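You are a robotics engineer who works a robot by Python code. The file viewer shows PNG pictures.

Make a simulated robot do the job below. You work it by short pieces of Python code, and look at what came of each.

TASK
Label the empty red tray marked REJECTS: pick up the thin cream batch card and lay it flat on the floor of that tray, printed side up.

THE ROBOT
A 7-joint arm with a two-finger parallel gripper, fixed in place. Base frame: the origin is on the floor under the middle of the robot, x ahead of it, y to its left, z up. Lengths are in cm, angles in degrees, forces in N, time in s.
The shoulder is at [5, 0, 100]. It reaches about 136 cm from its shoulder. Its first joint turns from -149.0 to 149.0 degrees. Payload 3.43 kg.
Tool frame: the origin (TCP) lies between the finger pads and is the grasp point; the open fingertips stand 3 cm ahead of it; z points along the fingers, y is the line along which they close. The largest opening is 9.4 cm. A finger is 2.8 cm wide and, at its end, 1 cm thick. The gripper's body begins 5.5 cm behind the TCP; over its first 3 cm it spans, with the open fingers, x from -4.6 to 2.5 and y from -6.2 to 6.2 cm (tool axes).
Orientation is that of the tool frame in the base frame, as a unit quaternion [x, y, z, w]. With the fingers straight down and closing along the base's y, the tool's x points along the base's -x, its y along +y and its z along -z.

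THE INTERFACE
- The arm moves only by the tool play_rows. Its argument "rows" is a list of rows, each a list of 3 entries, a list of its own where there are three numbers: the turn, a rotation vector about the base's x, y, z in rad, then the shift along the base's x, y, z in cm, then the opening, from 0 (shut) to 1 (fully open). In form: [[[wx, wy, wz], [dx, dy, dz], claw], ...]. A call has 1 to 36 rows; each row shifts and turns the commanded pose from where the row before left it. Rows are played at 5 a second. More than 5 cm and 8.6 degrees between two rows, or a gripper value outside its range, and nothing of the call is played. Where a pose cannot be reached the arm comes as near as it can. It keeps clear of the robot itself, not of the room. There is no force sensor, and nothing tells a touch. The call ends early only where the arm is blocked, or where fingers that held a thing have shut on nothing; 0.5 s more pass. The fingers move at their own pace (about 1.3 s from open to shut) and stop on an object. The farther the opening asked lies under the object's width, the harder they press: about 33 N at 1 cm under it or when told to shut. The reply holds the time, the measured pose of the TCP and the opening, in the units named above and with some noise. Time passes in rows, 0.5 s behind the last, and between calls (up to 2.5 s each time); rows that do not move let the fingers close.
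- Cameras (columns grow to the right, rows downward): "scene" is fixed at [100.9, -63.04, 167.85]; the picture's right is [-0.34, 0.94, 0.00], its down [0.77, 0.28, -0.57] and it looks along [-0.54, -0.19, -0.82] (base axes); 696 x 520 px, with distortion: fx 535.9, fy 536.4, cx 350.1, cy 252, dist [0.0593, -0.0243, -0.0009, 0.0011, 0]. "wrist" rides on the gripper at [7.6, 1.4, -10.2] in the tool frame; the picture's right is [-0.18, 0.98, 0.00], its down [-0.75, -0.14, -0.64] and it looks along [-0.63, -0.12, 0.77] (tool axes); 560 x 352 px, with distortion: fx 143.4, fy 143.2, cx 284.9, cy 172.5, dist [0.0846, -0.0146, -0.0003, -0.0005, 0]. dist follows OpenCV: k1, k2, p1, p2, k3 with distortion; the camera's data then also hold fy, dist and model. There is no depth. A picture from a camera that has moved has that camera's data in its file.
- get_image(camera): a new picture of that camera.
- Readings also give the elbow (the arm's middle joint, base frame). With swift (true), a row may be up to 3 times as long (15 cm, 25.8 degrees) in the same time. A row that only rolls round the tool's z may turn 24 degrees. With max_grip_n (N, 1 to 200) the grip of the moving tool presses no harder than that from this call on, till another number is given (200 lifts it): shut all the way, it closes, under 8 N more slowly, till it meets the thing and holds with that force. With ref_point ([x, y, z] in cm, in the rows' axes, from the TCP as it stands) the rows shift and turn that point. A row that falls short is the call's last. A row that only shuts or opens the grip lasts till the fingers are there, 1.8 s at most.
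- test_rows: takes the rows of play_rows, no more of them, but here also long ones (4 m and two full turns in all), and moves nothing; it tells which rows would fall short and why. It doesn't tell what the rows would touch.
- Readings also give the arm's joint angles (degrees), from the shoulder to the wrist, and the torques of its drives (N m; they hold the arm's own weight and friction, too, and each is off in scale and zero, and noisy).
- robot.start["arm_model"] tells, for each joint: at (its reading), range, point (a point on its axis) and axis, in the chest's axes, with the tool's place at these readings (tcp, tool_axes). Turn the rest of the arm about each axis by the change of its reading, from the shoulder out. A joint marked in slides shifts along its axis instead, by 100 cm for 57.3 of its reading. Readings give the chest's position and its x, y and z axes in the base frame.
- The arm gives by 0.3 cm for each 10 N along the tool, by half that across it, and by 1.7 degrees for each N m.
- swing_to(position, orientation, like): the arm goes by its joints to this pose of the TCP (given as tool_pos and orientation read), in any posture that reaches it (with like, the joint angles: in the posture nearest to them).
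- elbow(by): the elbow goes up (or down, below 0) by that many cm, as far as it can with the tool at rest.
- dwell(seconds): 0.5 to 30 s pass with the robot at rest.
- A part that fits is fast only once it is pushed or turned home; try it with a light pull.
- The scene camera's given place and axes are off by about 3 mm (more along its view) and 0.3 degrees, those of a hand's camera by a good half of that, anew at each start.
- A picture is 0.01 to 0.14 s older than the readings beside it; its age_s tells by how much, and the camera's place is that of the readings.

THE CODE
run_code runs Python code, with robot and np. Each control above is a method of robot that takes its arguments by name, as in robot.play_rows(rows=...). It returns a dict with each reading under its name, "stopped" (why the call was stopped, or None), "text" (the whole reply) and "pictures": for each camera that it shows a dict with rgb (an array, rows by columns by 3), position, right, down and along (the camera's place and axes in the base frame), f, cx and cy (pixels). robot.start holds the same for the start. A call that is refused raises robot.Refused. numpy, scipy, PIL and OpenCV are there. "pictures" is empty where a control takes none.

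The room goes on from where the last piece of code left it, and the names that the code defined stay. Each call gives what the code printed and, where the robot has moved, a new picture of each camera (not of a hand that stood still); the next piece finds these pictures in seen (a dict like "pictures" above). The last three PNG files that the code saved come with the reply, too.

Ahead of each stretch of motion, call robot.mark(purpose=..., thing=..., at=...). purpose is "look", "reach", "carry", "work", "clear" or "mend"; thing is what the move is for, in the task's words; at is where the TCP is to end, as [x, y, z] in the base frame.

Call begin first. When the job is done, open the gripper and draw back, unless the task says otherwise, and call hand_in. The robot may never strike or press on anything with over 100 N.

Request:
begin()

```text
The code runs in /workdir/runs/start0.
t: 0.0
tool_pos: [25.3, -95.46, 111.83]
orientation: [0.0, 1.0, -0.001, 0.0]
opening: 9.38
joint angles: [78.0, 108.1, 13.5, 16.7, 0.0, -108.1, -78.0]
joint torques: [0.4, 24.32, 8.81, 9.88, -0.19, -0.06, -0.09]
elbow: [23.34, -86.04, 128.75]
chest position: [0.1, 0.07, 99.99]
chest axes: [[1.0, 0.0, 0.0], [0.0, 1.0, 0.0], [0.0, 0.0, 1.0]]
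at 0 s; pictures: scene, wrist
```

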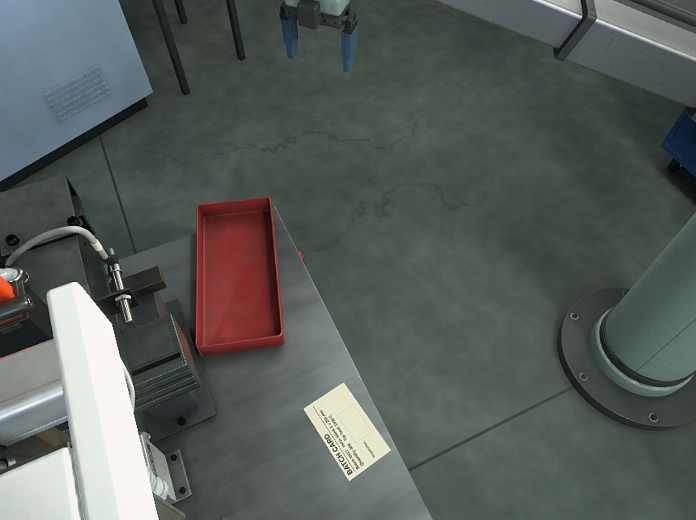

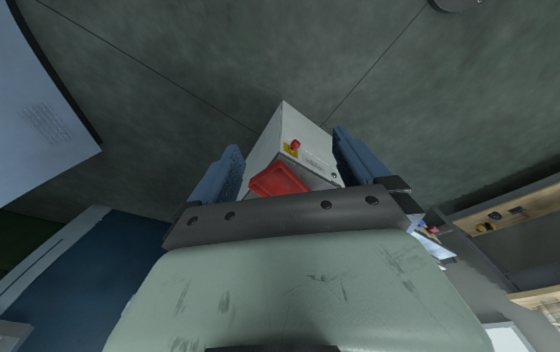

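```python
import json, cv2
from PIL import Image
s=robot.start
for k,v in s.items():
    if k!='pictures': print(k,v)
for n,p in s['pictures'].items():
    print(n,{k:v for k,v in p.items() if k!='rgb'})
im=Image.fromarray(s['pictures']['scene']['rgb']); im.resize((1392,1040),Image.LANCZOS).save('s.png')
im.crop((280,360,440,520)).resize((1120,1120),Image.BICUBIC).save('c.png')
im=Image.fromarray(s['pictures']['wrist']['rgb']); im.crop((200,80,400,230)).resize((1200,900),Image.BICUBIC).save('w.png')
```

```text
stopped None
text t: 0.0
tool_pos: [25.3, -95.46, 111.83]
orientation: [0.0, 1.0, -0.001, 0.0]
opening: 9.38
joint angles: [78.0, 108.1, 13.5, 16.7, 0.0, -108.1, -78.0]
joint torques: [0.4, 24.32, 8.81, 9.88, -0.19, -0.06, -0.09]
elbow: [23.34, -86.04, 128.75]
chest position: [0.1, 0.07, 99.99]
chest axes: [[1.0, 0.0, 0.0], [0.0, 1.0, 0.0], [0.0, 0.0, 1.0]]
t 0.0
tool_pos [25.3, -95.46, 111.83]
orientation [0.0, 1.0, -0.001, 0.0]
opening 9.38
joint angles [78.0, 108.1, 13.5, 16.7, 0.0, -108.1, -78.0]
joint torques [0.4, 24.32, 8.81, 9.88, -0.19, -0.06, -0.09]
elbow [23.34, -86.04, 128.75]
chest position [0.1, 0.07, 99.99]
chest axes [[1.0, 0.0, 0.0], [0.0, 1.0, 0.0], [0.0, 0.0, 1.0]]
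arm_model {'at': [77.99, 108.07, 13.46, 16.72, 0.0, -108.07, -77.99], 'range': [[-147.0, 147.0], [38.0, 138.0], [0.0, 19.0], [0.0, 19.0], [-164.0, 164.0], [-115.0, 115.0], [-172.0, 172.0]], 'point': [[5.0, 0.0, -13.0], [5.0, 0.0, 0.0], [17.16, -57.18, 19.07], [23.33, -86.19, 28.74], [23.33, -86.19, 28.74], [25.31, -95.49, 31.85], [25.31, -95.49, 25.35]], 'axis': [[0.0, 0.0, -1.0], [-0.9781, -0.2081, 0.0], [0.1978, -0.9299, 0.3101], [0.1978, -0.9299, 0.3101], [0.1978, -0.9299, 0.3101], [-0.9781, -0.208, 0.0], [0.0, 0.0, -1.0]], 'slides': [False, False, True, True, False, False, False], 'tcp': [25.31, -95.49, 11.85], 'tool_axes': [[-1.0, 0.0, 0.0], [0.0, 1.0, 0.0], [0.0, 0.0, -1.0]]}
scene {'position': array([100.9 , -63.04, 167.85]), 'right': array([-0.3393,  0.9407,  0.    ]), 'down': array([ 0.773 ,  0.2788, -0.5699]), 'along': array([-0.5361, -0.1933, -0.8217]), 'f': 535.9, 'cx': 350.1, 'cy': 252.0, 'fy': 536.4, 'dist': array([ 0.0593, -0.0243, -0.0009,  0.0011,  0.    ]), 'model': 'radial', 'age_s': 0.118}
wrist {'position': array([ 17.86, -94.18, 122.17]), 'right': array([1.855e-01, 9.826e-01, 6.000e-04]), 'down': array([ 0.7535, -0.1426,  0.6418]), 'along': array([ 0.6307, -0.1186, -0.7668]), 'f': 143.4, 'cx': 284.9, 'cy': 172.5, 'fy': 143.2, 'dist': array([ 0.0846, -0.0146, -0.0003, -0.0005,  0.    ]), 'model': 'radial', 'age_s': 0.116}
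at 0 s; pictures: s.png, c.png, w.png
```

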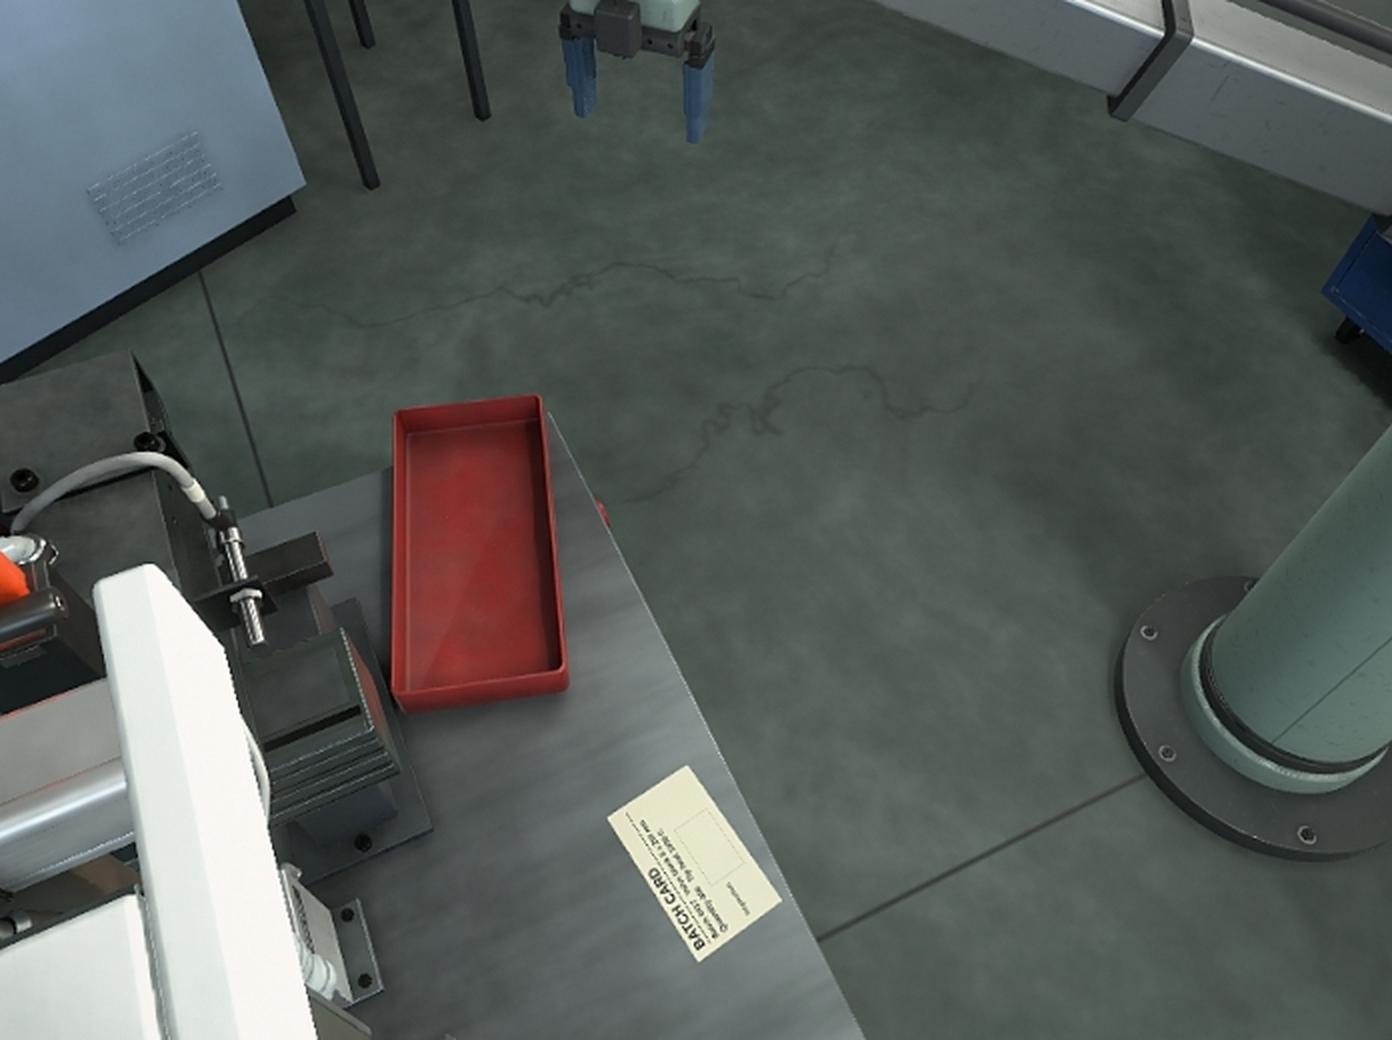

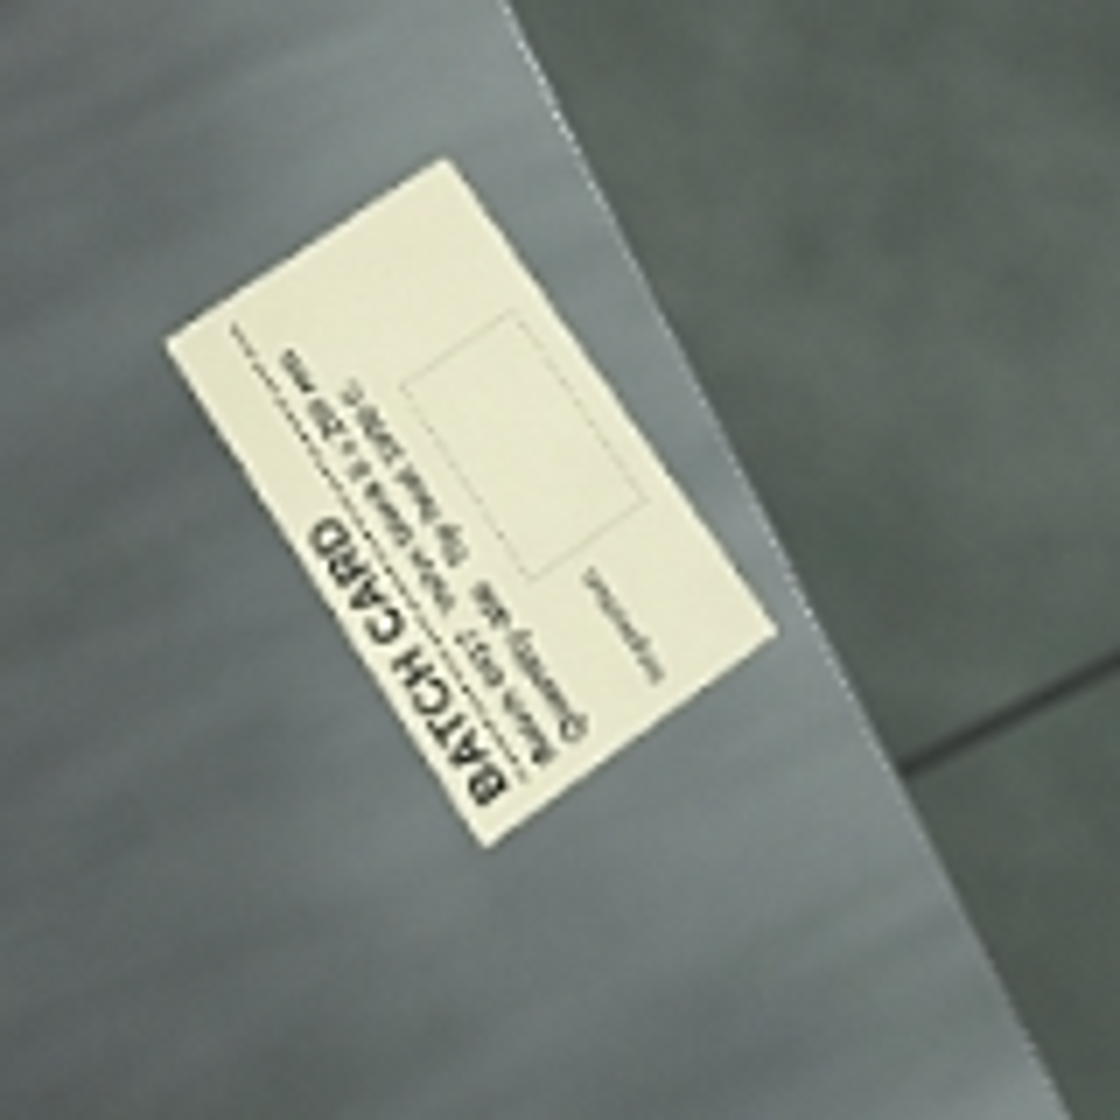

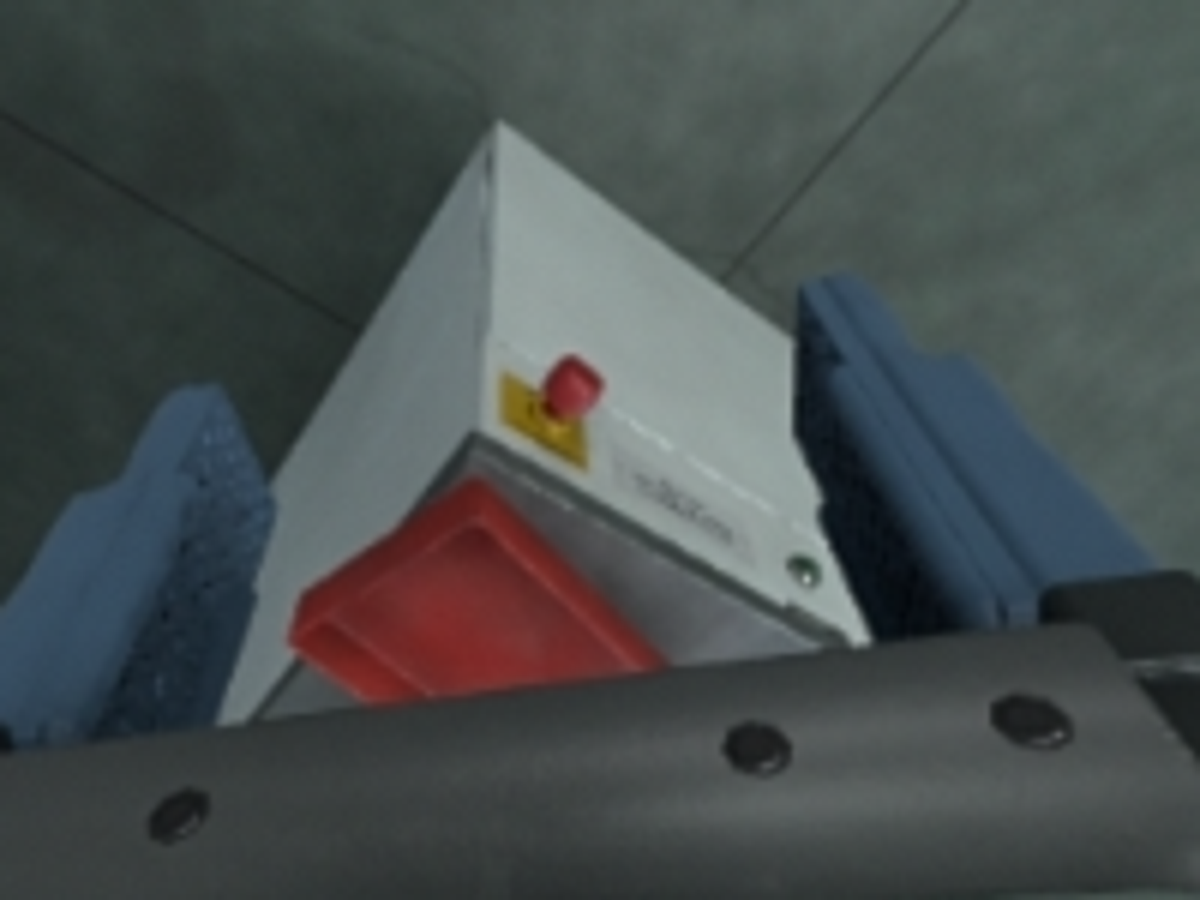

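```python
from scipy.spatial.transform import Rotation as R
def KD(p):
    return np.array([[p['f'],0,p['cx']],[0,p['fy'],p['cy']],[0,0,1.]]), np.array(p['dist'],float)
def ray(p,u,v):
    K,D=KD(p)
    x=cv2.undistortPointsIter(np.array([[[u,v]]],float),K,D,None,None,(3,100,1e-9))[0,0]
    d=x[0]*np.array(p['right'])+x[1]*np.array(p['down'])+np.array(p['along'])
    return np.array(p['position'],float), d/np.linalg.norm(d)
def onz(p,u,v,z):
    o,d=ray(p,u,v); return o+d*(z-o[2])/d[2]
def proj(p,P):
    K,D=KD(p); P=np.atleast_2d(np.array(P,float))-p['position']
    M=np.array([p['right'],p['down'],p['along']])
    return cv2.projectPoints(P@M.T,np.zeros(3),np.zeros(3),K,D)[0][:,0]
def tri(*obs):
    A=np.zeros((3,3));b=np.zeros(3);rs=[]
    for p,u,v in obs:
        o,d=ray(p,u,v);M=np.eye(3)-np.outer(d,d);A+=M;b+=M@o;rs.append((o,M))
    X=np.linalg.solve(A,b)
    return X,[np.linalg.norm(M@(X-o)) for o,M in rs]
def crop(p,box,sc,name,grid=10):
    im=Image.fromarray(p['rgb']).crop(box).resize(((box[2]-box[0])*sc,(box[3]-box[1])*sc),Image.BICUBIC)
    a=np.array(im)
    for u in range(-(-box[0]//grid)*grid,box[2],grid):
        x=int((u-box[0]+.5)*sc); cv2.line(a,(x,0),(x,8),(255,255,0),1); cv2.putText(a,str(u),(x-12,20),0,.4,(255,255,0),1)
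    for v in range(-(-box[1]//grid)*grid,box[3],grid):
        y=int((v-box[1]+.5)*sc); cv2.line(a,(0,y),(8,y),(255,255,0),1); cv2.putText(a,str(v),(10,y+4),0,.4,(255,255,0),1)
    Image.fromarray(a).save(name)
S0=s['pictures']['scene'];W0=s['pictures']['wrist']
np.set_printoptions(precision=2,suppress=True)
print('corner',tri((S0,274.5,206),(W0,278.8,153.5)))
print('floor corner of cabinet',onz(W0,282.8,99.7,0))
print('tray corner', tri((S0,269,198),(W0,279,166)), tri((S0,197,206),(W0,248.5,186)))
print('estop', tri((S0,300,256),(W0,295,143.5)))
cc=[(280+445/7-.5,360+155/7-.5),(280+780/7-.5,360+632/7-.5),(280+486/7-.5,360+851/7-.5),(280+163/7-.5,360+342/7-.5)]
for z in (80,85,88,90,92,95):
    P=np.array([onz(S0,u,v,z) for u,v in cc])
    print(z,P[:,:2].round(1).tolist(),[round(np.linalg.norm(P[i]-P[(i+1)%4]),2) for i in range(4)])
print(proj(S0,[[25.3,-95.46-4.7-.5,108.83],[25.3,-95.46+4.7+.5,108.83]]))
crop(S0,(180,180,320,370),6,'a.png'); crop(S0,(260,0,380,90),8,'b.png'); crop(W0,(240,130,350,205),11,'c.png')
```

```text
corner (array([  41.08, -100.6 ,   84.46]), [np.float64(0.1611036512324415), np.float64(0.1611036512324463)])
floor corner of cabinet [  46.28 -101.1     0.  ]
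tray corner (array([  42.65, -100.64,   88.68]), [np.float64(0.03926961870639923), np.float64(0.039269618706370635)]) (array([  49.11, -112.5 ,   88.55]), [np.float64(0.2214994414890831), np.float64(0.22149944148907727)])
estop (array([ 44.24, -95.05,  73.92]), [np.float64(0.26448695798308003), np.float64(0.26448695798307037)])
80 [[69.3, -75.7], [77.1, -64.8], [83.7, -69.4], [75.8, -80.4]] [np.float64(13.49), np.float64(8.06), np.float64(13.51), np.float64(8.05)]
85 [[71.1, -75.0], [78.5, -64.7], [84.7, -69.1], [77.2, -79.4]] [np.float64(12.73), np.float64(7.6), np.float64(12.74), np.float64(7.59)]
88 [[72.1, -74.6], [79.3, -64.6], [85.3, -68.9], [78.1, -78.8]] [np.float64(12.27), np.float64(7.33), np.float64(12.28), np.float64(7.32)]
90 [[72.9, -74.3], [79.8, -64.6], [85.7, -68.7], [78.7, -78.4]] [np.float64(11.96), np.float64(7.15), np.float64(11.97), np.float64(7.13)]
92 [[73.6, -74.0], [80.4, -64.5], [86.1, -68.6], [79.2, -78.0]] [np.float64(11.65), np.float64(6.96), np.float64(11.66), np.float64(6.95)]
95 [[74.7, -73.6], [81.2, -64.5], [86.6, -68.4], [80.1, -77.4]] [np.float64(11.19), np.float64(6.69), np.float64(11.2), np.float64(6.67)]
[[295.53  53.68]
 [350.43  66.32]]
at 0 s; pictures: a.png, b.png, c.png
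```

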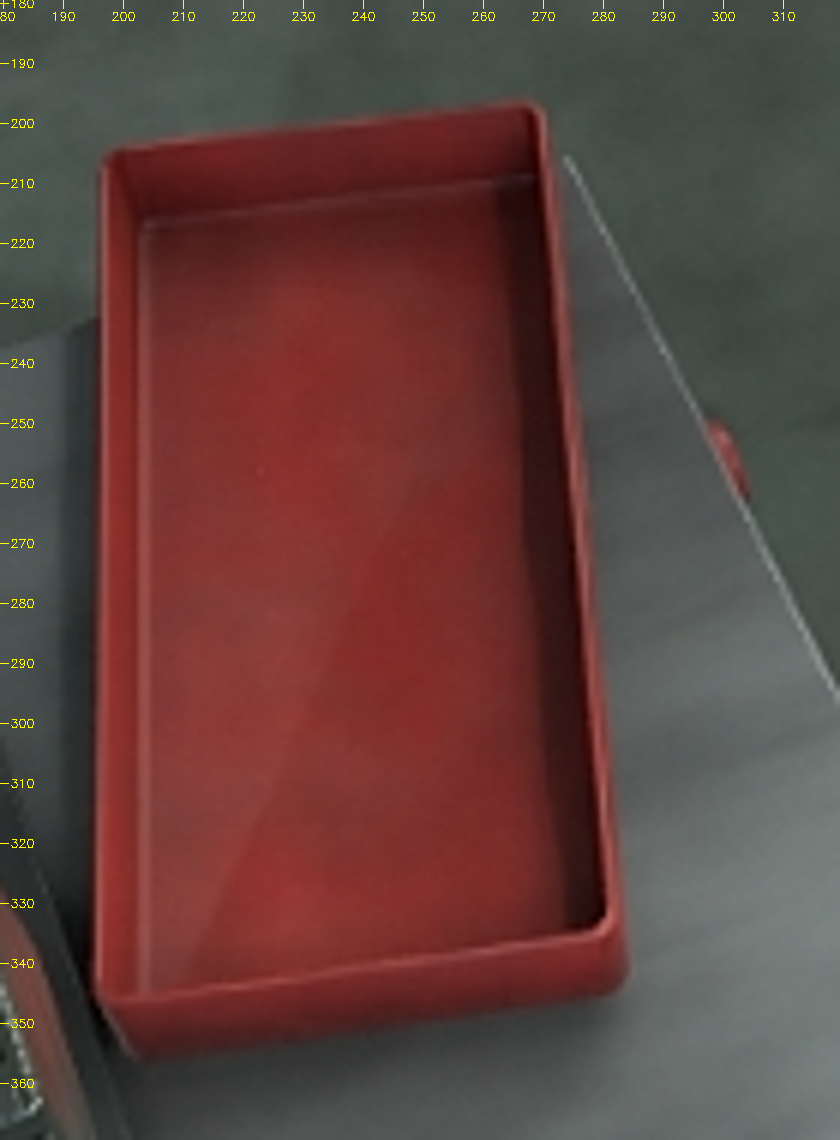

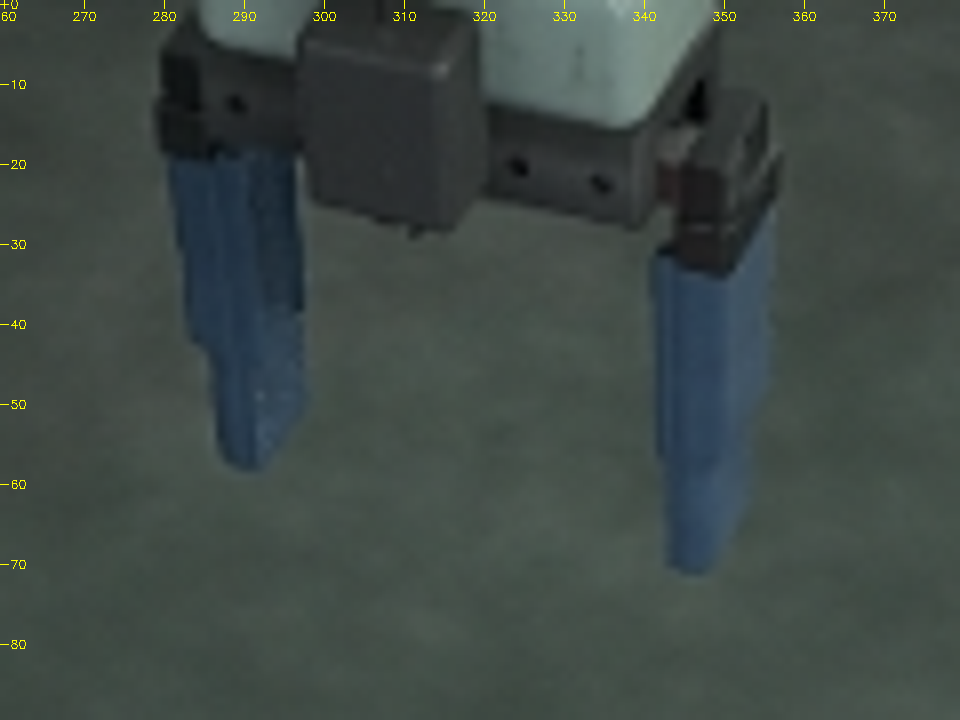

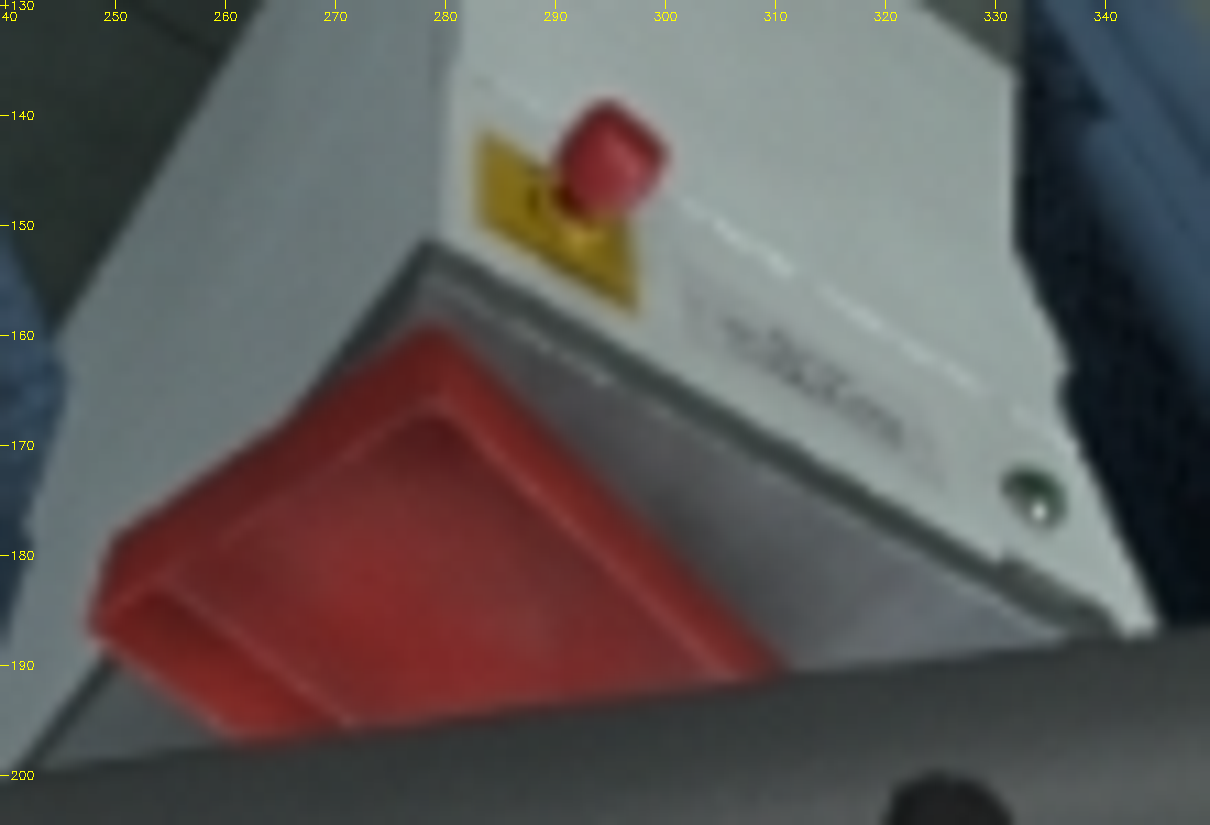

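```python
from scipy.ndimage import map_coordinates
def avg(cam,n=6):
    ps=[robot.get_image(camera=cam) for _ in range(n)]
    p=dict(ps[0]['pictures'][cam])
    for k in ('position','right','down','along'): p[k]=np.mean([q['pictures'][cam][k] for q in ps],0)
    p['fl']=np.mean([q['pictures'][cam]['rgb'].astype(float) for q in ps],0); p['rgb']=p['fl'].round().astype(np.uint8)
    return p,ps
S0,ps=avg('scene'); print(ps[0]['text'])
def edgepts(p,a,b,hw=3,n=30,sign=0,ch=None,tr=(.1,.9)):
    g=p['fl'].mean(2) if ch is None else ch
    a=np.array(a,float);b=np.array(b,float);d=(b-a)/np.linalg.norm(b-a);nn=np.array([-d[1],d[0]]);out=[]
    ss=np.arange(-hw,hw+.01,.1)
    for t in np.linspace(*tr,n):
        c=a+(b-a)*t;q=c+ss[:,None]*nn
        v=map_coordinates(g,[q[:,1],q[:,0]],order=3);dv=np.gradient(v)
        dv=np.abs(dv) if sign==0 else dv*sign
        i=dv.argmax();w=np.clip(dv-dv[i]*.5,0,None)*(np.abs(ss-ss[i])<1.5)
        out.append(c+nn*(w@ss/w.sum()))
    return np.array(out)
def fitline(P):
    P=np.array(P)
    for _ in range(3):
        c=P.mean(0);d=np.linalg.svd(P-c)[2][0];r=np.abs((P-c)@[-d[1],d[0]]);P=P[r<=max(2.5*np.median(r),1e-3)]
    return c,d
def isect(l,m):
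    t=np.linalg.solve(np.array([l[1],-m[1]]).T,m[0]-l[0]);return l[0]+l[1]*t[0]
def card(p,cc,z,**k):
    L=[fitline([onz(p,u,v,z)[:2] for u,v in edgepts(p,cc[i],cc[(i+1)%4],sign=1,**k)]) for i in range(4)]
    return np.array([isect(L[i-1],L[i]) for i in range(4)])
C0=card(S0,cc,85);print(C0,[np.linalg.norm(C0[i]-C0[i-1]).round(2) for i in range(4)],C0.mean(0))
E=fitline([onz(S0,u,v,85)[:2] for u,v in edgepts(S0,(305,268),(431,518),sign=1,n=60)])
e=E[1]*np.sign(E[1][0]);n=np.array([e[1],-e[0]]);print(E,'n az',np.degrees(np.arctan2(n[1],n[0])))
O=E[0]+e*((C0.mean(0)-E[0])@e);print('O',O)
tf=lambda P:np.array([(np.array(P)[...,:2]-O)@e,(np.array(P)[...,:2]-O)@n]).T
print('card',tf(C0),tf(C0.mean(0)))
print('radial az',np.degrees(np.arctan2(C0.mean(0)[1],C0.mean(0)[0]-5)))
T=np.array([onz(S0,u,v,88.7) for u,v in [(196,204.5),(270,195.5),(282.5,334.5),(195,347.5)]]);print(T,[np.linalg.norm(T[i]-T[i-1]).round(2) for i in range(4)],tf(T))
for uv in [(333.5,174.5),(331,180.5),(340,185),(295,143.5),(291,150)]:
    o,d=ray(W0,*uv)
    for nn in (0,3):
        t=(nn-(o[:2]-O)@n)/(d[:2]@n);P=o+d*t;print(uv,tf(P),P[2].round(1))
```

```text
taken
[[ 71.07 -74.98]
 [ 78.51 -64.69]
 [ 84.66 -69.13]
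 [ 77.24 -79.43]] [np.float64(7.61), np.float64(12.69), np.float64(7.59), np.float64(12.69)] [ 77.87 -72.06]
(array([ 70.82, -71.14]), array([0.71, 0.71])) n az -45.00625177123248
O [ 73.89 -68.07]
card [[-6.87  2.89]
 [ 5.66  0.88]
 [ 6.87  8.37]
 [-5.66 10.4 ]] [0.   5.63]
radial az -44.67874859292677
[[  48.88 -113.02   88.7 ]
 [  42.02 -100.75   88.7 ]
 [  68.29  -86.46   88.7 ]
 [  75.04  -98.62   88.7 ]] [np.float64(29.86), np.float64(14.06), np.float64(29.91), np.float64(13.92)] [[-49.46  14.11]
 [-45.64   0.58]
 [-16.96   9.04]
 [-20.78  22.42]]
(333.5, 174.5) [-18.98  -0.  ] 76.3
(333.5, 174.5) [-13.43   3.  ] 69.8
(331, 180.5) [-22.41  -0.  ] 82.0
(331, 180.5) [-17.36   3.  ] 76.3
(340, 185) [-17.36  -0.  ] 81.6
(340, 185) [-11.59   3.  ] 75.8
(295, 143.5) [-38.65  -0.  ] 69.9
(295, 143.5) [-35.89   3.  ] 62.4
(291, 150) [-40.94  -0.  ] 77.0
(291, 150) [-38.5   3. ] 70.6
at 0 s; pictures: none, as the robot has not moved
```

```python
from scipy.spatial.transform import Slerp
from scipy.interpolate import CubicSpline, PchipInterpolator
def ori(az,th):
    a,t=np.radians([az,th]);h=np.array([np.cos(a),np.sin(a),0]);up=np.array([0,0,1.])
    z=h*np.cos(t)-up*np.sin(t);y=-h*np.sin(t)-up*np.cos(t)
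    return R.from_matrix(np.array([np.cross(y,z),y,z]).T)
def W(ee,nn,z): return np.r_[O+e*ee+n*nn,z]
def pose(P,az,th,w,ref=(0,0,0)):
    r=ori(az,th);return (np.array(P,float)-r.apply(ref),r,w)
cur=(np.array([25.31,-95.48,111.84]),R.from_quat([0,1,0,0]),9.4)
def torows(ps,start):
    rows=[];p0,r0,_=start
    for p,r,w in ps:
        rows.append([(r*r0.inv()).as_rotvec().tolist(),(p-p0).tolist(),float(np.clip(w/9.4,0,1))]);p0,r0=p,r
    return rows
def path(wps,start=None,v=4.0,om=7.0,ramp=.3,nmin=2):
    wps=[start or cur]+list(wps);r0=wps[0][1]
    X=np.array([np.r_[p,(r*r0.inv()).as_rotvec(),w] for p,r,w in wps])
    d=np.diff(X,axis=0);c=np.maximum(np.maximum(np.linalg.norm(d[:,:3],axis=1)/v,np.degrees(np.linalg.norm(d[:,3:6],axis=1))/om),1e-3)
    u=np.r_[0,np.cumsum(c)];f=PchipInterpolator(u,X)
    N=max(nmin,int(np.ceil(u[-1]/(1-ramp))))
    while True:
        t=np.linspace(0,1,1001);vv=np.minimum(1,np.minimum(t,1-t)/ramp);ss=np.cumsum(vv);ss/=ss[-1]
        Y=f(np.interp(np.arange(1,N+1)/N,t,ss)*u[-1])
        ps=[(y[:3],R.from_rotvec(y[3:6])*r0,y[6]) for y in Y];rows=torows(ps,wps[0])
        if max(np.linalg.norm(r[1]) for r in rows)<4.95 and max(np.degrees(np.linalg.norm(r[0])) for r in rows)<8.5: return ps
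        N+=1
log=[]
def play(ps,**k):
    global cur
    r=robot.play_rows(rows=torows(ps,cur),**k);cur=ps[-1];log.append(r)
    print(r['text']);print('stopped',r['stopped'],'cmd',cur[0],'err',np.array(r['tool_pos'])-cur[0],np.degrees((R.from_quat(r['orientation'])*cur[1].inv()).as_rotvec()))
    return r
UT=(0,-4.7,3)
pre=pose(W(-.5,2.5,91),-36,55,9.4,UT)
press=pose(W(.1,6.3,85),-36,55,9.4,UT)
drag=pose(W(0,1.8,85),-45,55,9.4,UT)
gr=pose(W(0,-.4,87),-45,20,9.4,(0,0,3))
Tc=T.mean(0);tl=(T[2]-T[1]+T[3]-T[0])[:2];tl/=np.linalg.norm(tl);tn=np.array([tl[1],-tl[0]]);taz=np.degrees(np.arctan2(tn[1],tn[0]));print(Tc,taz,np.degrees(np.arctan2(Tc[1],Tc[0]-5)))
ov=pose(np.r_[Tc[:2],96],taz,38,0,(0,0,3));pl=pose(np.r_[Tc[:2],88.5],taz,38,0,(0,0,3))
print(robot.test_rows(rows=torows([pre,press,drag,gr,ov,pl],cur))['text'])
ps=path([pre],v=4.5);print(len(ps),pre[0])
print(robot.test_rows(rows=torows(ps,cur))['text'])
```

```text
[ 58.56 -99.71  88.7 ] -61.30262498636597 -61.75919411873911
every row is in reach
19 [ 70.79 -66.92  90.76]
every row is in reach
at 0 s; pictures: scene, wrist
```

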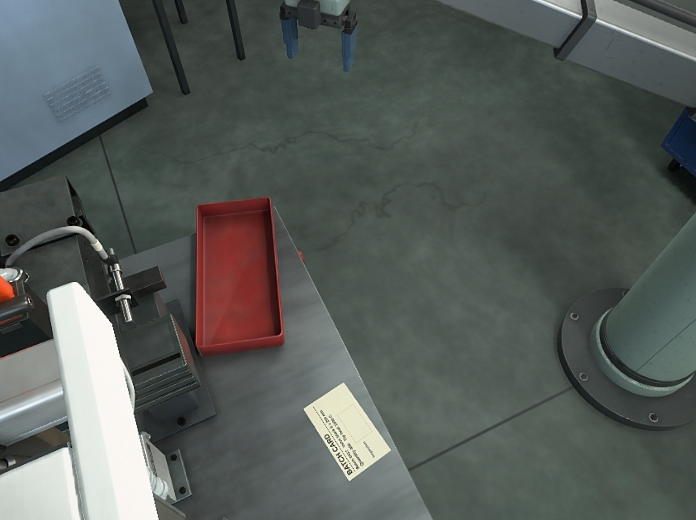

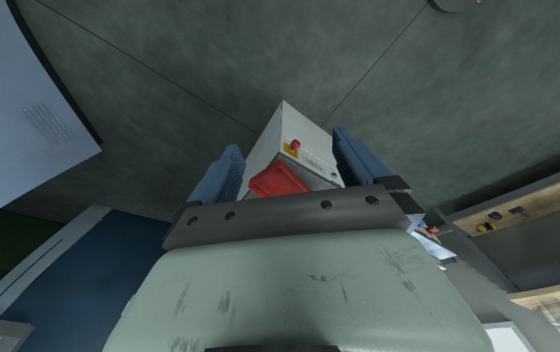

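```python
robot.mark(purpose="reach",thing="batch card",at=press[0].tolist())
r=play(ps)
```

```text
t: 4.3
tool_pos: [70.82, -66.98, 90.73]
orientation: [-0.433, 0.85, -0.267, 0.138]
opening: 9.38
joint angles: [46.8, 94.9, 8.0, 10.8, 7.4, -60.6, -102.5]
joint torques: [1.12, 20.71, 1.49, 2.29, 0.03, 0.56, -0.14]
elbow: [54.58, -53.12, 106.24]
joints allow a turn about the tool's z of: [270.0, -70.0]
chest position: [0.1, 0.07, 99.99]
chest axes: [[1.0, 0.0, 0.0], [0.0, 1.0, 0.0], [0.0, 0.0, 1.0]]
stopped None cmd [ 70.79 -66.92  90.76] err [ 0.03 -0.06 -0.03] [ 0.17 -0.09  0.05]
at 4 s; pictures: scene, wrist
```

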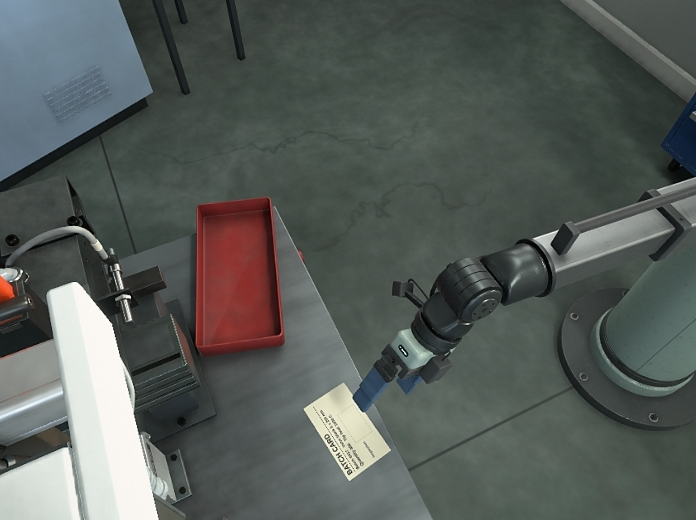

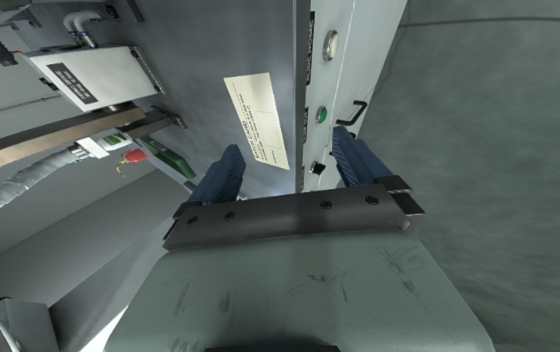

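```python
W1,_=avg('wrist');S1,_=avg('scene')
crop(W1,(200,0,420,220),5,'a.png',20);crop(S1,(330,320,460,430),8,'b.png')
print(proj(W1,np.c_[C0,[85]*4]))
wc=[(269,72.5),(288.5,169.5),(255,159.5),(223.5,78)]
for z in (84.6,84.8,85,85.2,85.4):
    C1=card(W1,wc,z,hw=2);print(z,tf(C1).round(2).tolist(),[np.linalg.norm(C1[i]-C1[i-1]).round(2) for i in range(4)])
C1=card(W1,wc,85,hw=2)
for a,b in zip(proj(S0,np.c_[C0,[85]*4]),proj(W1,np.c_[C1,[85]*4])):
    X,er=tri((S0,*a),(W1,*b));print(tf(X),X[2],er[0])
```

```text
[[266.7   69.58]
 [288.5  168.83]
 [255.1  159.03]
 [221.6   76.1 ]]
84.6 [[-6.61, 3.06], [6.29, 1.02], [7.53, 8.84], [-5.37, 10.85]] [np.float64(7.88), np.float64(13.06), np.float64(7.91), np.float64(13.06)]
84.8 [[-6.66, 2.89], [6.05, 0.88], [7.28, 8.58], [-5.44, 10.56]] [np.float64(7.77), np.float64(12.87), np.float64(7.8), np.float64(12.87)]
85 [[-6.71, 2.72], [5.81, 0.74], [7.02, 8.33], [-5.51, 10.28]] [np.float64(7.65), np.float64(12.68), np.float64(7.68), np.float64(12.68)]
85.2 [[-6.76, 2.55], [5.58, 0.6], [6.76, 8.07], [-5.58, 10.0]] [np.float64(7.54), np.float64(12.49), np.float64(7.57), np.float64(12.49)]
85.4 [[-6.81, 2.38], [5.34, 0.46], [6.51, 7.82], [-5.65, 9.71]] [np.float64(7.42), np.float64(12.3), np.float64(7.45), np.float64(12.3)]
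[-6.78  2.83] 84.95979510545529 0.11083469956412463
[5.72 0.8 ] 85.03275332455539 0.096193819069178
[6.93 8.32] 85.04304870474422 0.06264961922746183
[-5.57 10.36] 84.9884294917214 0.08883066526989587
at 4 s; pictures: a.png, b.png
```

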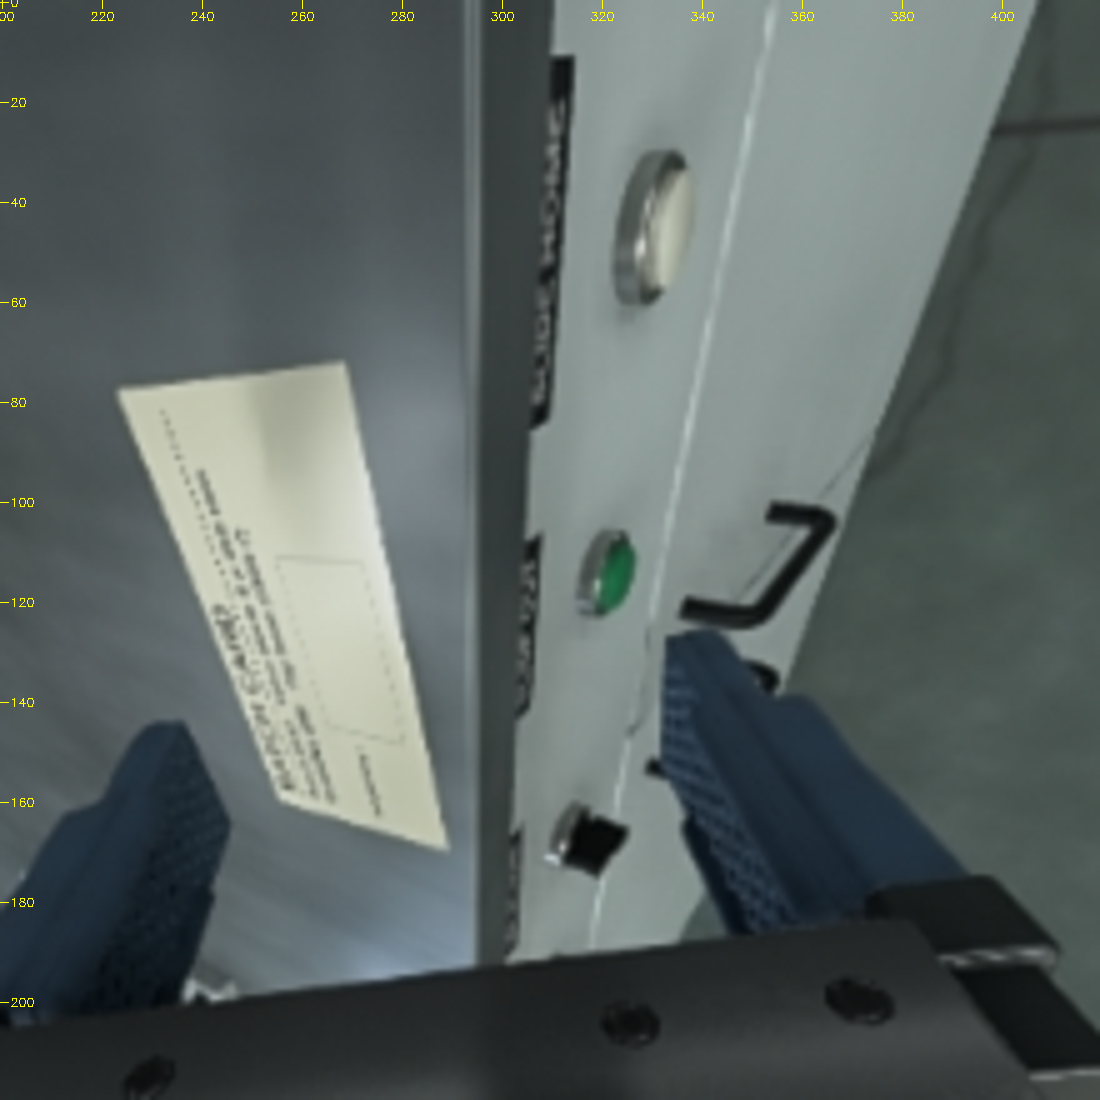

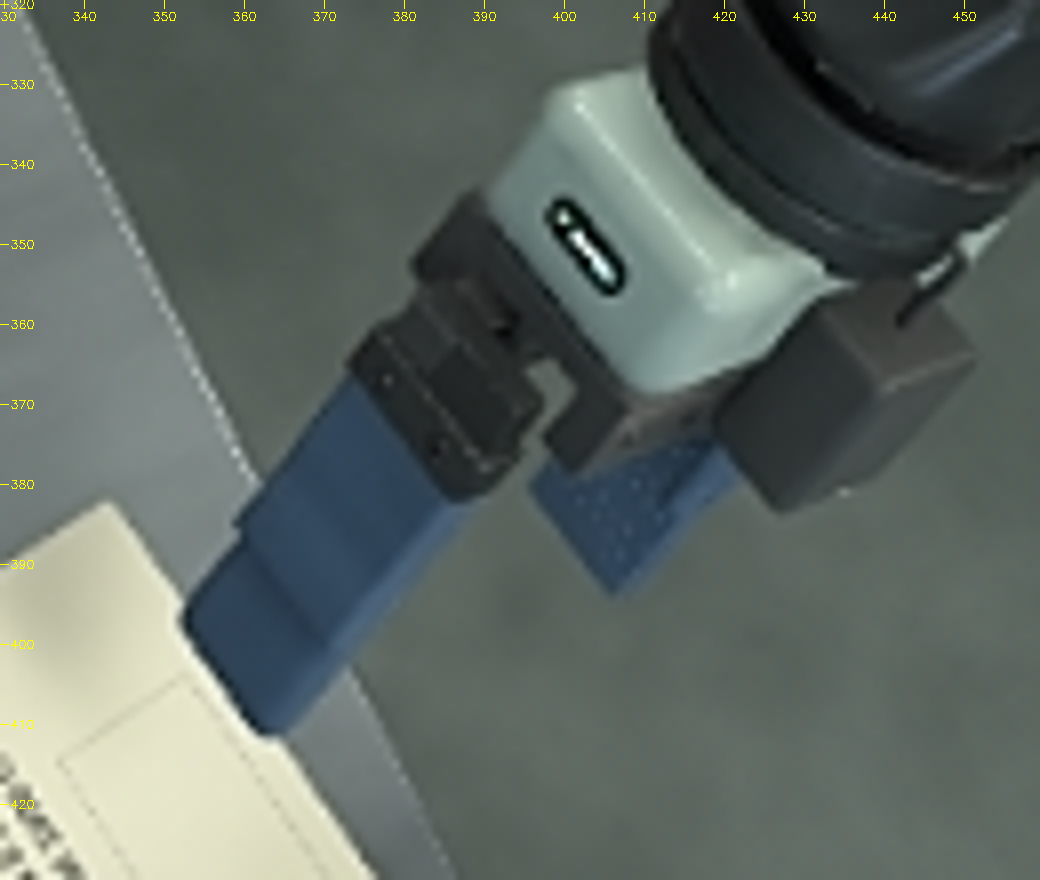

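```python
print('cam',tf(W1['position']),W1['position'][2])
for nm,uv in [('topedge',(294,100)),('topedge2',(296,100)),('botedge',(305.5,100)),('white base',(323,50)),('white top',(334,45)),('green base',(315.5,116)),('green',(323.5,114.5)),('knob',(322,169)),('seam',(336,90)),('floor',(385,55))]:
    o,d=ray(W1,*uv);print(nm,end=' ')
    for nn in (-1,0,1,2,3):
        t=(nn-(o[:2]-O)@n)/(d[:2]@n);P=o+d*t;print(np.r_[tf(P),P[2]].round(1),end='')
    print()
print('floor',tf(onz(W1,385,55,0)))
for nm,uv in [('seam',(310,153.5)),('green',(333.5,174.5))]:
    o,d=ray(W0,*uv);print(nm,end=' ')
    for nn in (-1,0,1,2,3):
        t=(nn-(o[:2]-O)@n)/(d[:2]@n);P=o+d*t;print(np.r_[tf(P),P[2]].round(1),end='')
    print()
def tips(ps_,w=None):
    p,r_,w_=ps_;w=w_ if w is None else w
    return p+r_.apply([[sx*1.4,sy*(w/2+t),3] for sy in (-1,1) for t in (0,1) for sx in (1,-1)])
meas=lambda r:(np.array(r['tool_pos']),R.from_quat(r['orientation']),r['opening'])
tp=tips(press);print(np.c_[tf(tp),tp[:,2]])
def overlay(p,P,box,sc,name,grid=20):
    crop(p,box,sc,name,grid);a=np.array(Image.open(name))
    for u,v in proj(p,P): cv2.circle(a,(int((u-box[0]+.5)*sc),int((v-box[1]+.5)*sc)),3,(255,0,255),-1)
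    Image.fromarray(a).save(name)
overlay(W1,tips(meas(r)),(205,110,365,190),8,'a.png');overlay(S1,tips(meas(r)),(340,360,430,425),12,'b.png')
```

```text
cam [-10.06  -8.62] 98.31
topedge [-5.1 -1.  86.2][-4.5 -0.  84.6][-3.8  1.  83. ][-3.2  2.  81.4][-2.5  3.  79.8]
topedge2 [-5.  -1.  85.8][-4.3 -0.  84.2][-3.7  1.  82.6][-3.   2.  80.9][-2.3  3.  79.3]
botedge [-4.4 -1.  83.9][-3.6 -0.  82.1][-2.9  1.  80.2][-2.2  2.  78.3][-1.4  3.  76.4]
white base [-7.8 -1.  80.9][-7.5  0.  78.6][-7.2  1.  76.3][-6.9  2.  74.1][-6.6  3.  71.8]
white top [-7.8 -1.  78.2][-7.6 -0.  75.6][-7.3  1.  73. ][-7.   2.  70.3][-6.7  3.  67.7]
green base [-1.5 -1.  81. ][-0.4 -0.  78.7][ 0.7  1.  76.4][ 1.8  2.  74.1][ 3.   3.  71.9]
green [-0.6 -1.  78.2][ 0.6 -0.  75.6][ 1.9  1.  72.9][ 3.1  2.  70.3][ 4.3  3.  67.7]
knob [13.7 -1.  74.2][16.8 -0.  71.1][19.9  1.  67.9][23.   2.  64.8][26.1  3.  61.6]
seam [-2.8 -1.  74.7][-1.8  0.  71.6][-0.8  1.  68.5][ 0.1  2.  65.4][ 1.1  3.  62.3]
floor [-1.1 -1.  38.2][ 0.1 -0.  30.4][ 1.3  1.  22.5][ 2.5  2.  14.6][3.7 3.  6.7]
floor [4.66 3.85]
seam [-32.1  -1.   72.8][-30.8  -0.   70.4][-29.5   1.   67.9][-28.2   2.   65.5][-26.9   3.   63. ]
green [-20.8  -1.   78.4][-19.   -0.   76.3][-17.1   1.   74.1][-15.3   2.   71.9][-13.4   3.   69.8]
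[[-1.28  6.52 85.  ]
 [ 1.48  6.08 85.  ]
 [-1.15  7.33 85.57]
 [ 1.61  6.89 85.57]
 [-2.49 -1.09 79.61]
 [ 0.28 -1.52 79.61]
 [-2.62 -1.89 79.03]
 [ 0.15 -2.33 79.03]]
at 4 s; pictures: a.png, b.png
```

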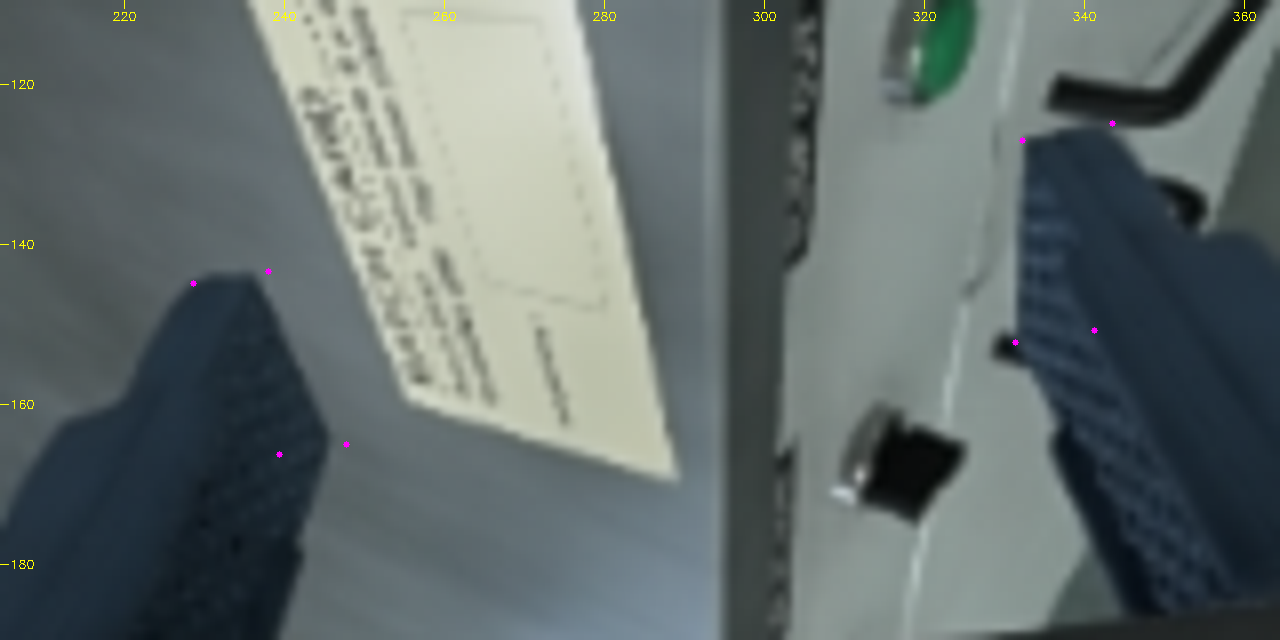

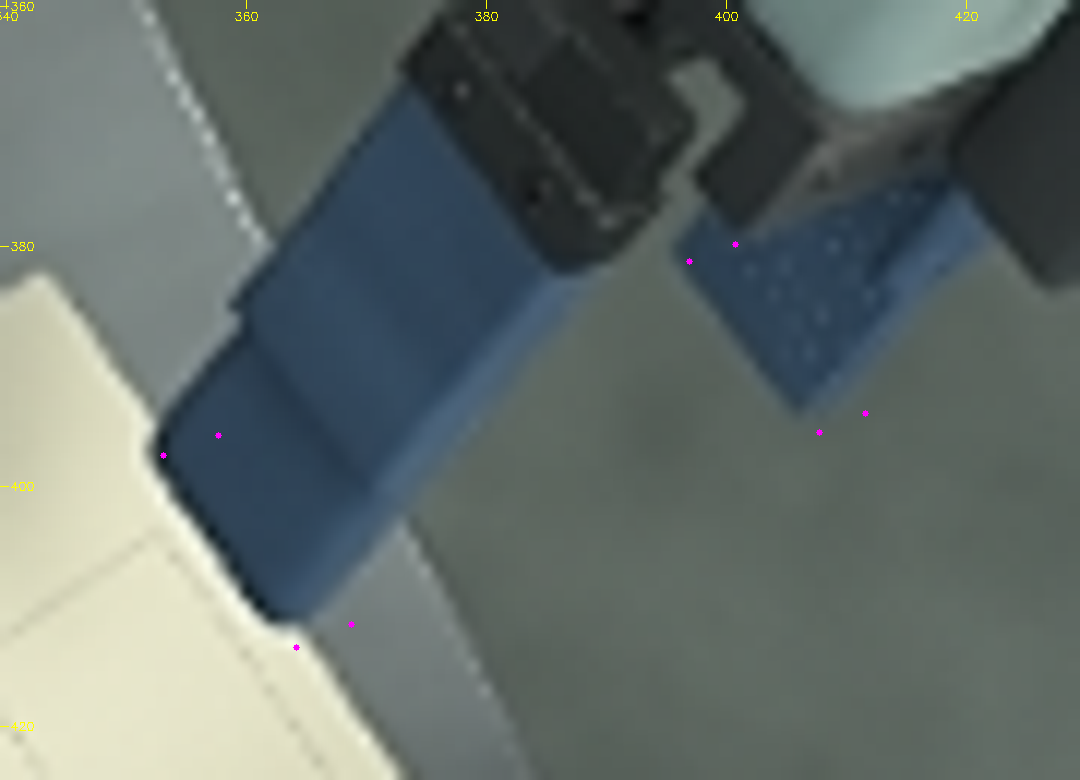

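```python
above=pose(W(.15,6.2,86.2),-36,55,9.4,UT)
press=pose(W(.15,6.2,84.83),-36,55,9.4,UT)
ps=path([above,press],v=1.6,ramp=.4);print(len(ps))
robot.mark(purpose="reach",thing="batch card",at=press[0].tolist())
r=play(ps)
W2,_=avg('wrist');overlay(W2,tips(meas(r)),(160,20,380,210),5,'a.png')
tp=tips(meas(r));print(np.c_[tf(tp),tp[:,2]][:2])
```

```text
8
t: 6.2
tool_pos: [73.83, -69.11, 84.71]
orientation: [-0.433, 0.849, -0.268, 0.139]
opening: 9.38
joint angles: [46.3, 90.7, 9.0, 11.8, 7.5, -56.1, -102.7]
joint torques: [2.01, 18.38, 0.96, 2.35, -0.19, 0.15, -0.13]
elbow: [57.65, -55.09, 100.61]
joints allow a turn about the tool's z of: [270.0, -70.0]
chest position: [0.09, 0.09, 99.99]
chest axes: [[1.0, 0.0, 0.0002], [0.0, 1.0, -0.0002], [-0.0002, 0.0002, 1.0]]
stopped None cmd [ 73.87 -69.08  84.59] err [-0.04 -0.03  0.12] [ 0.09 -0.26  0.12]
[[-1.27  6.41 84.95]
 [ 1.49  5.96 84.96]]
at 6 s; pictures: scene, wrist, a.png
```

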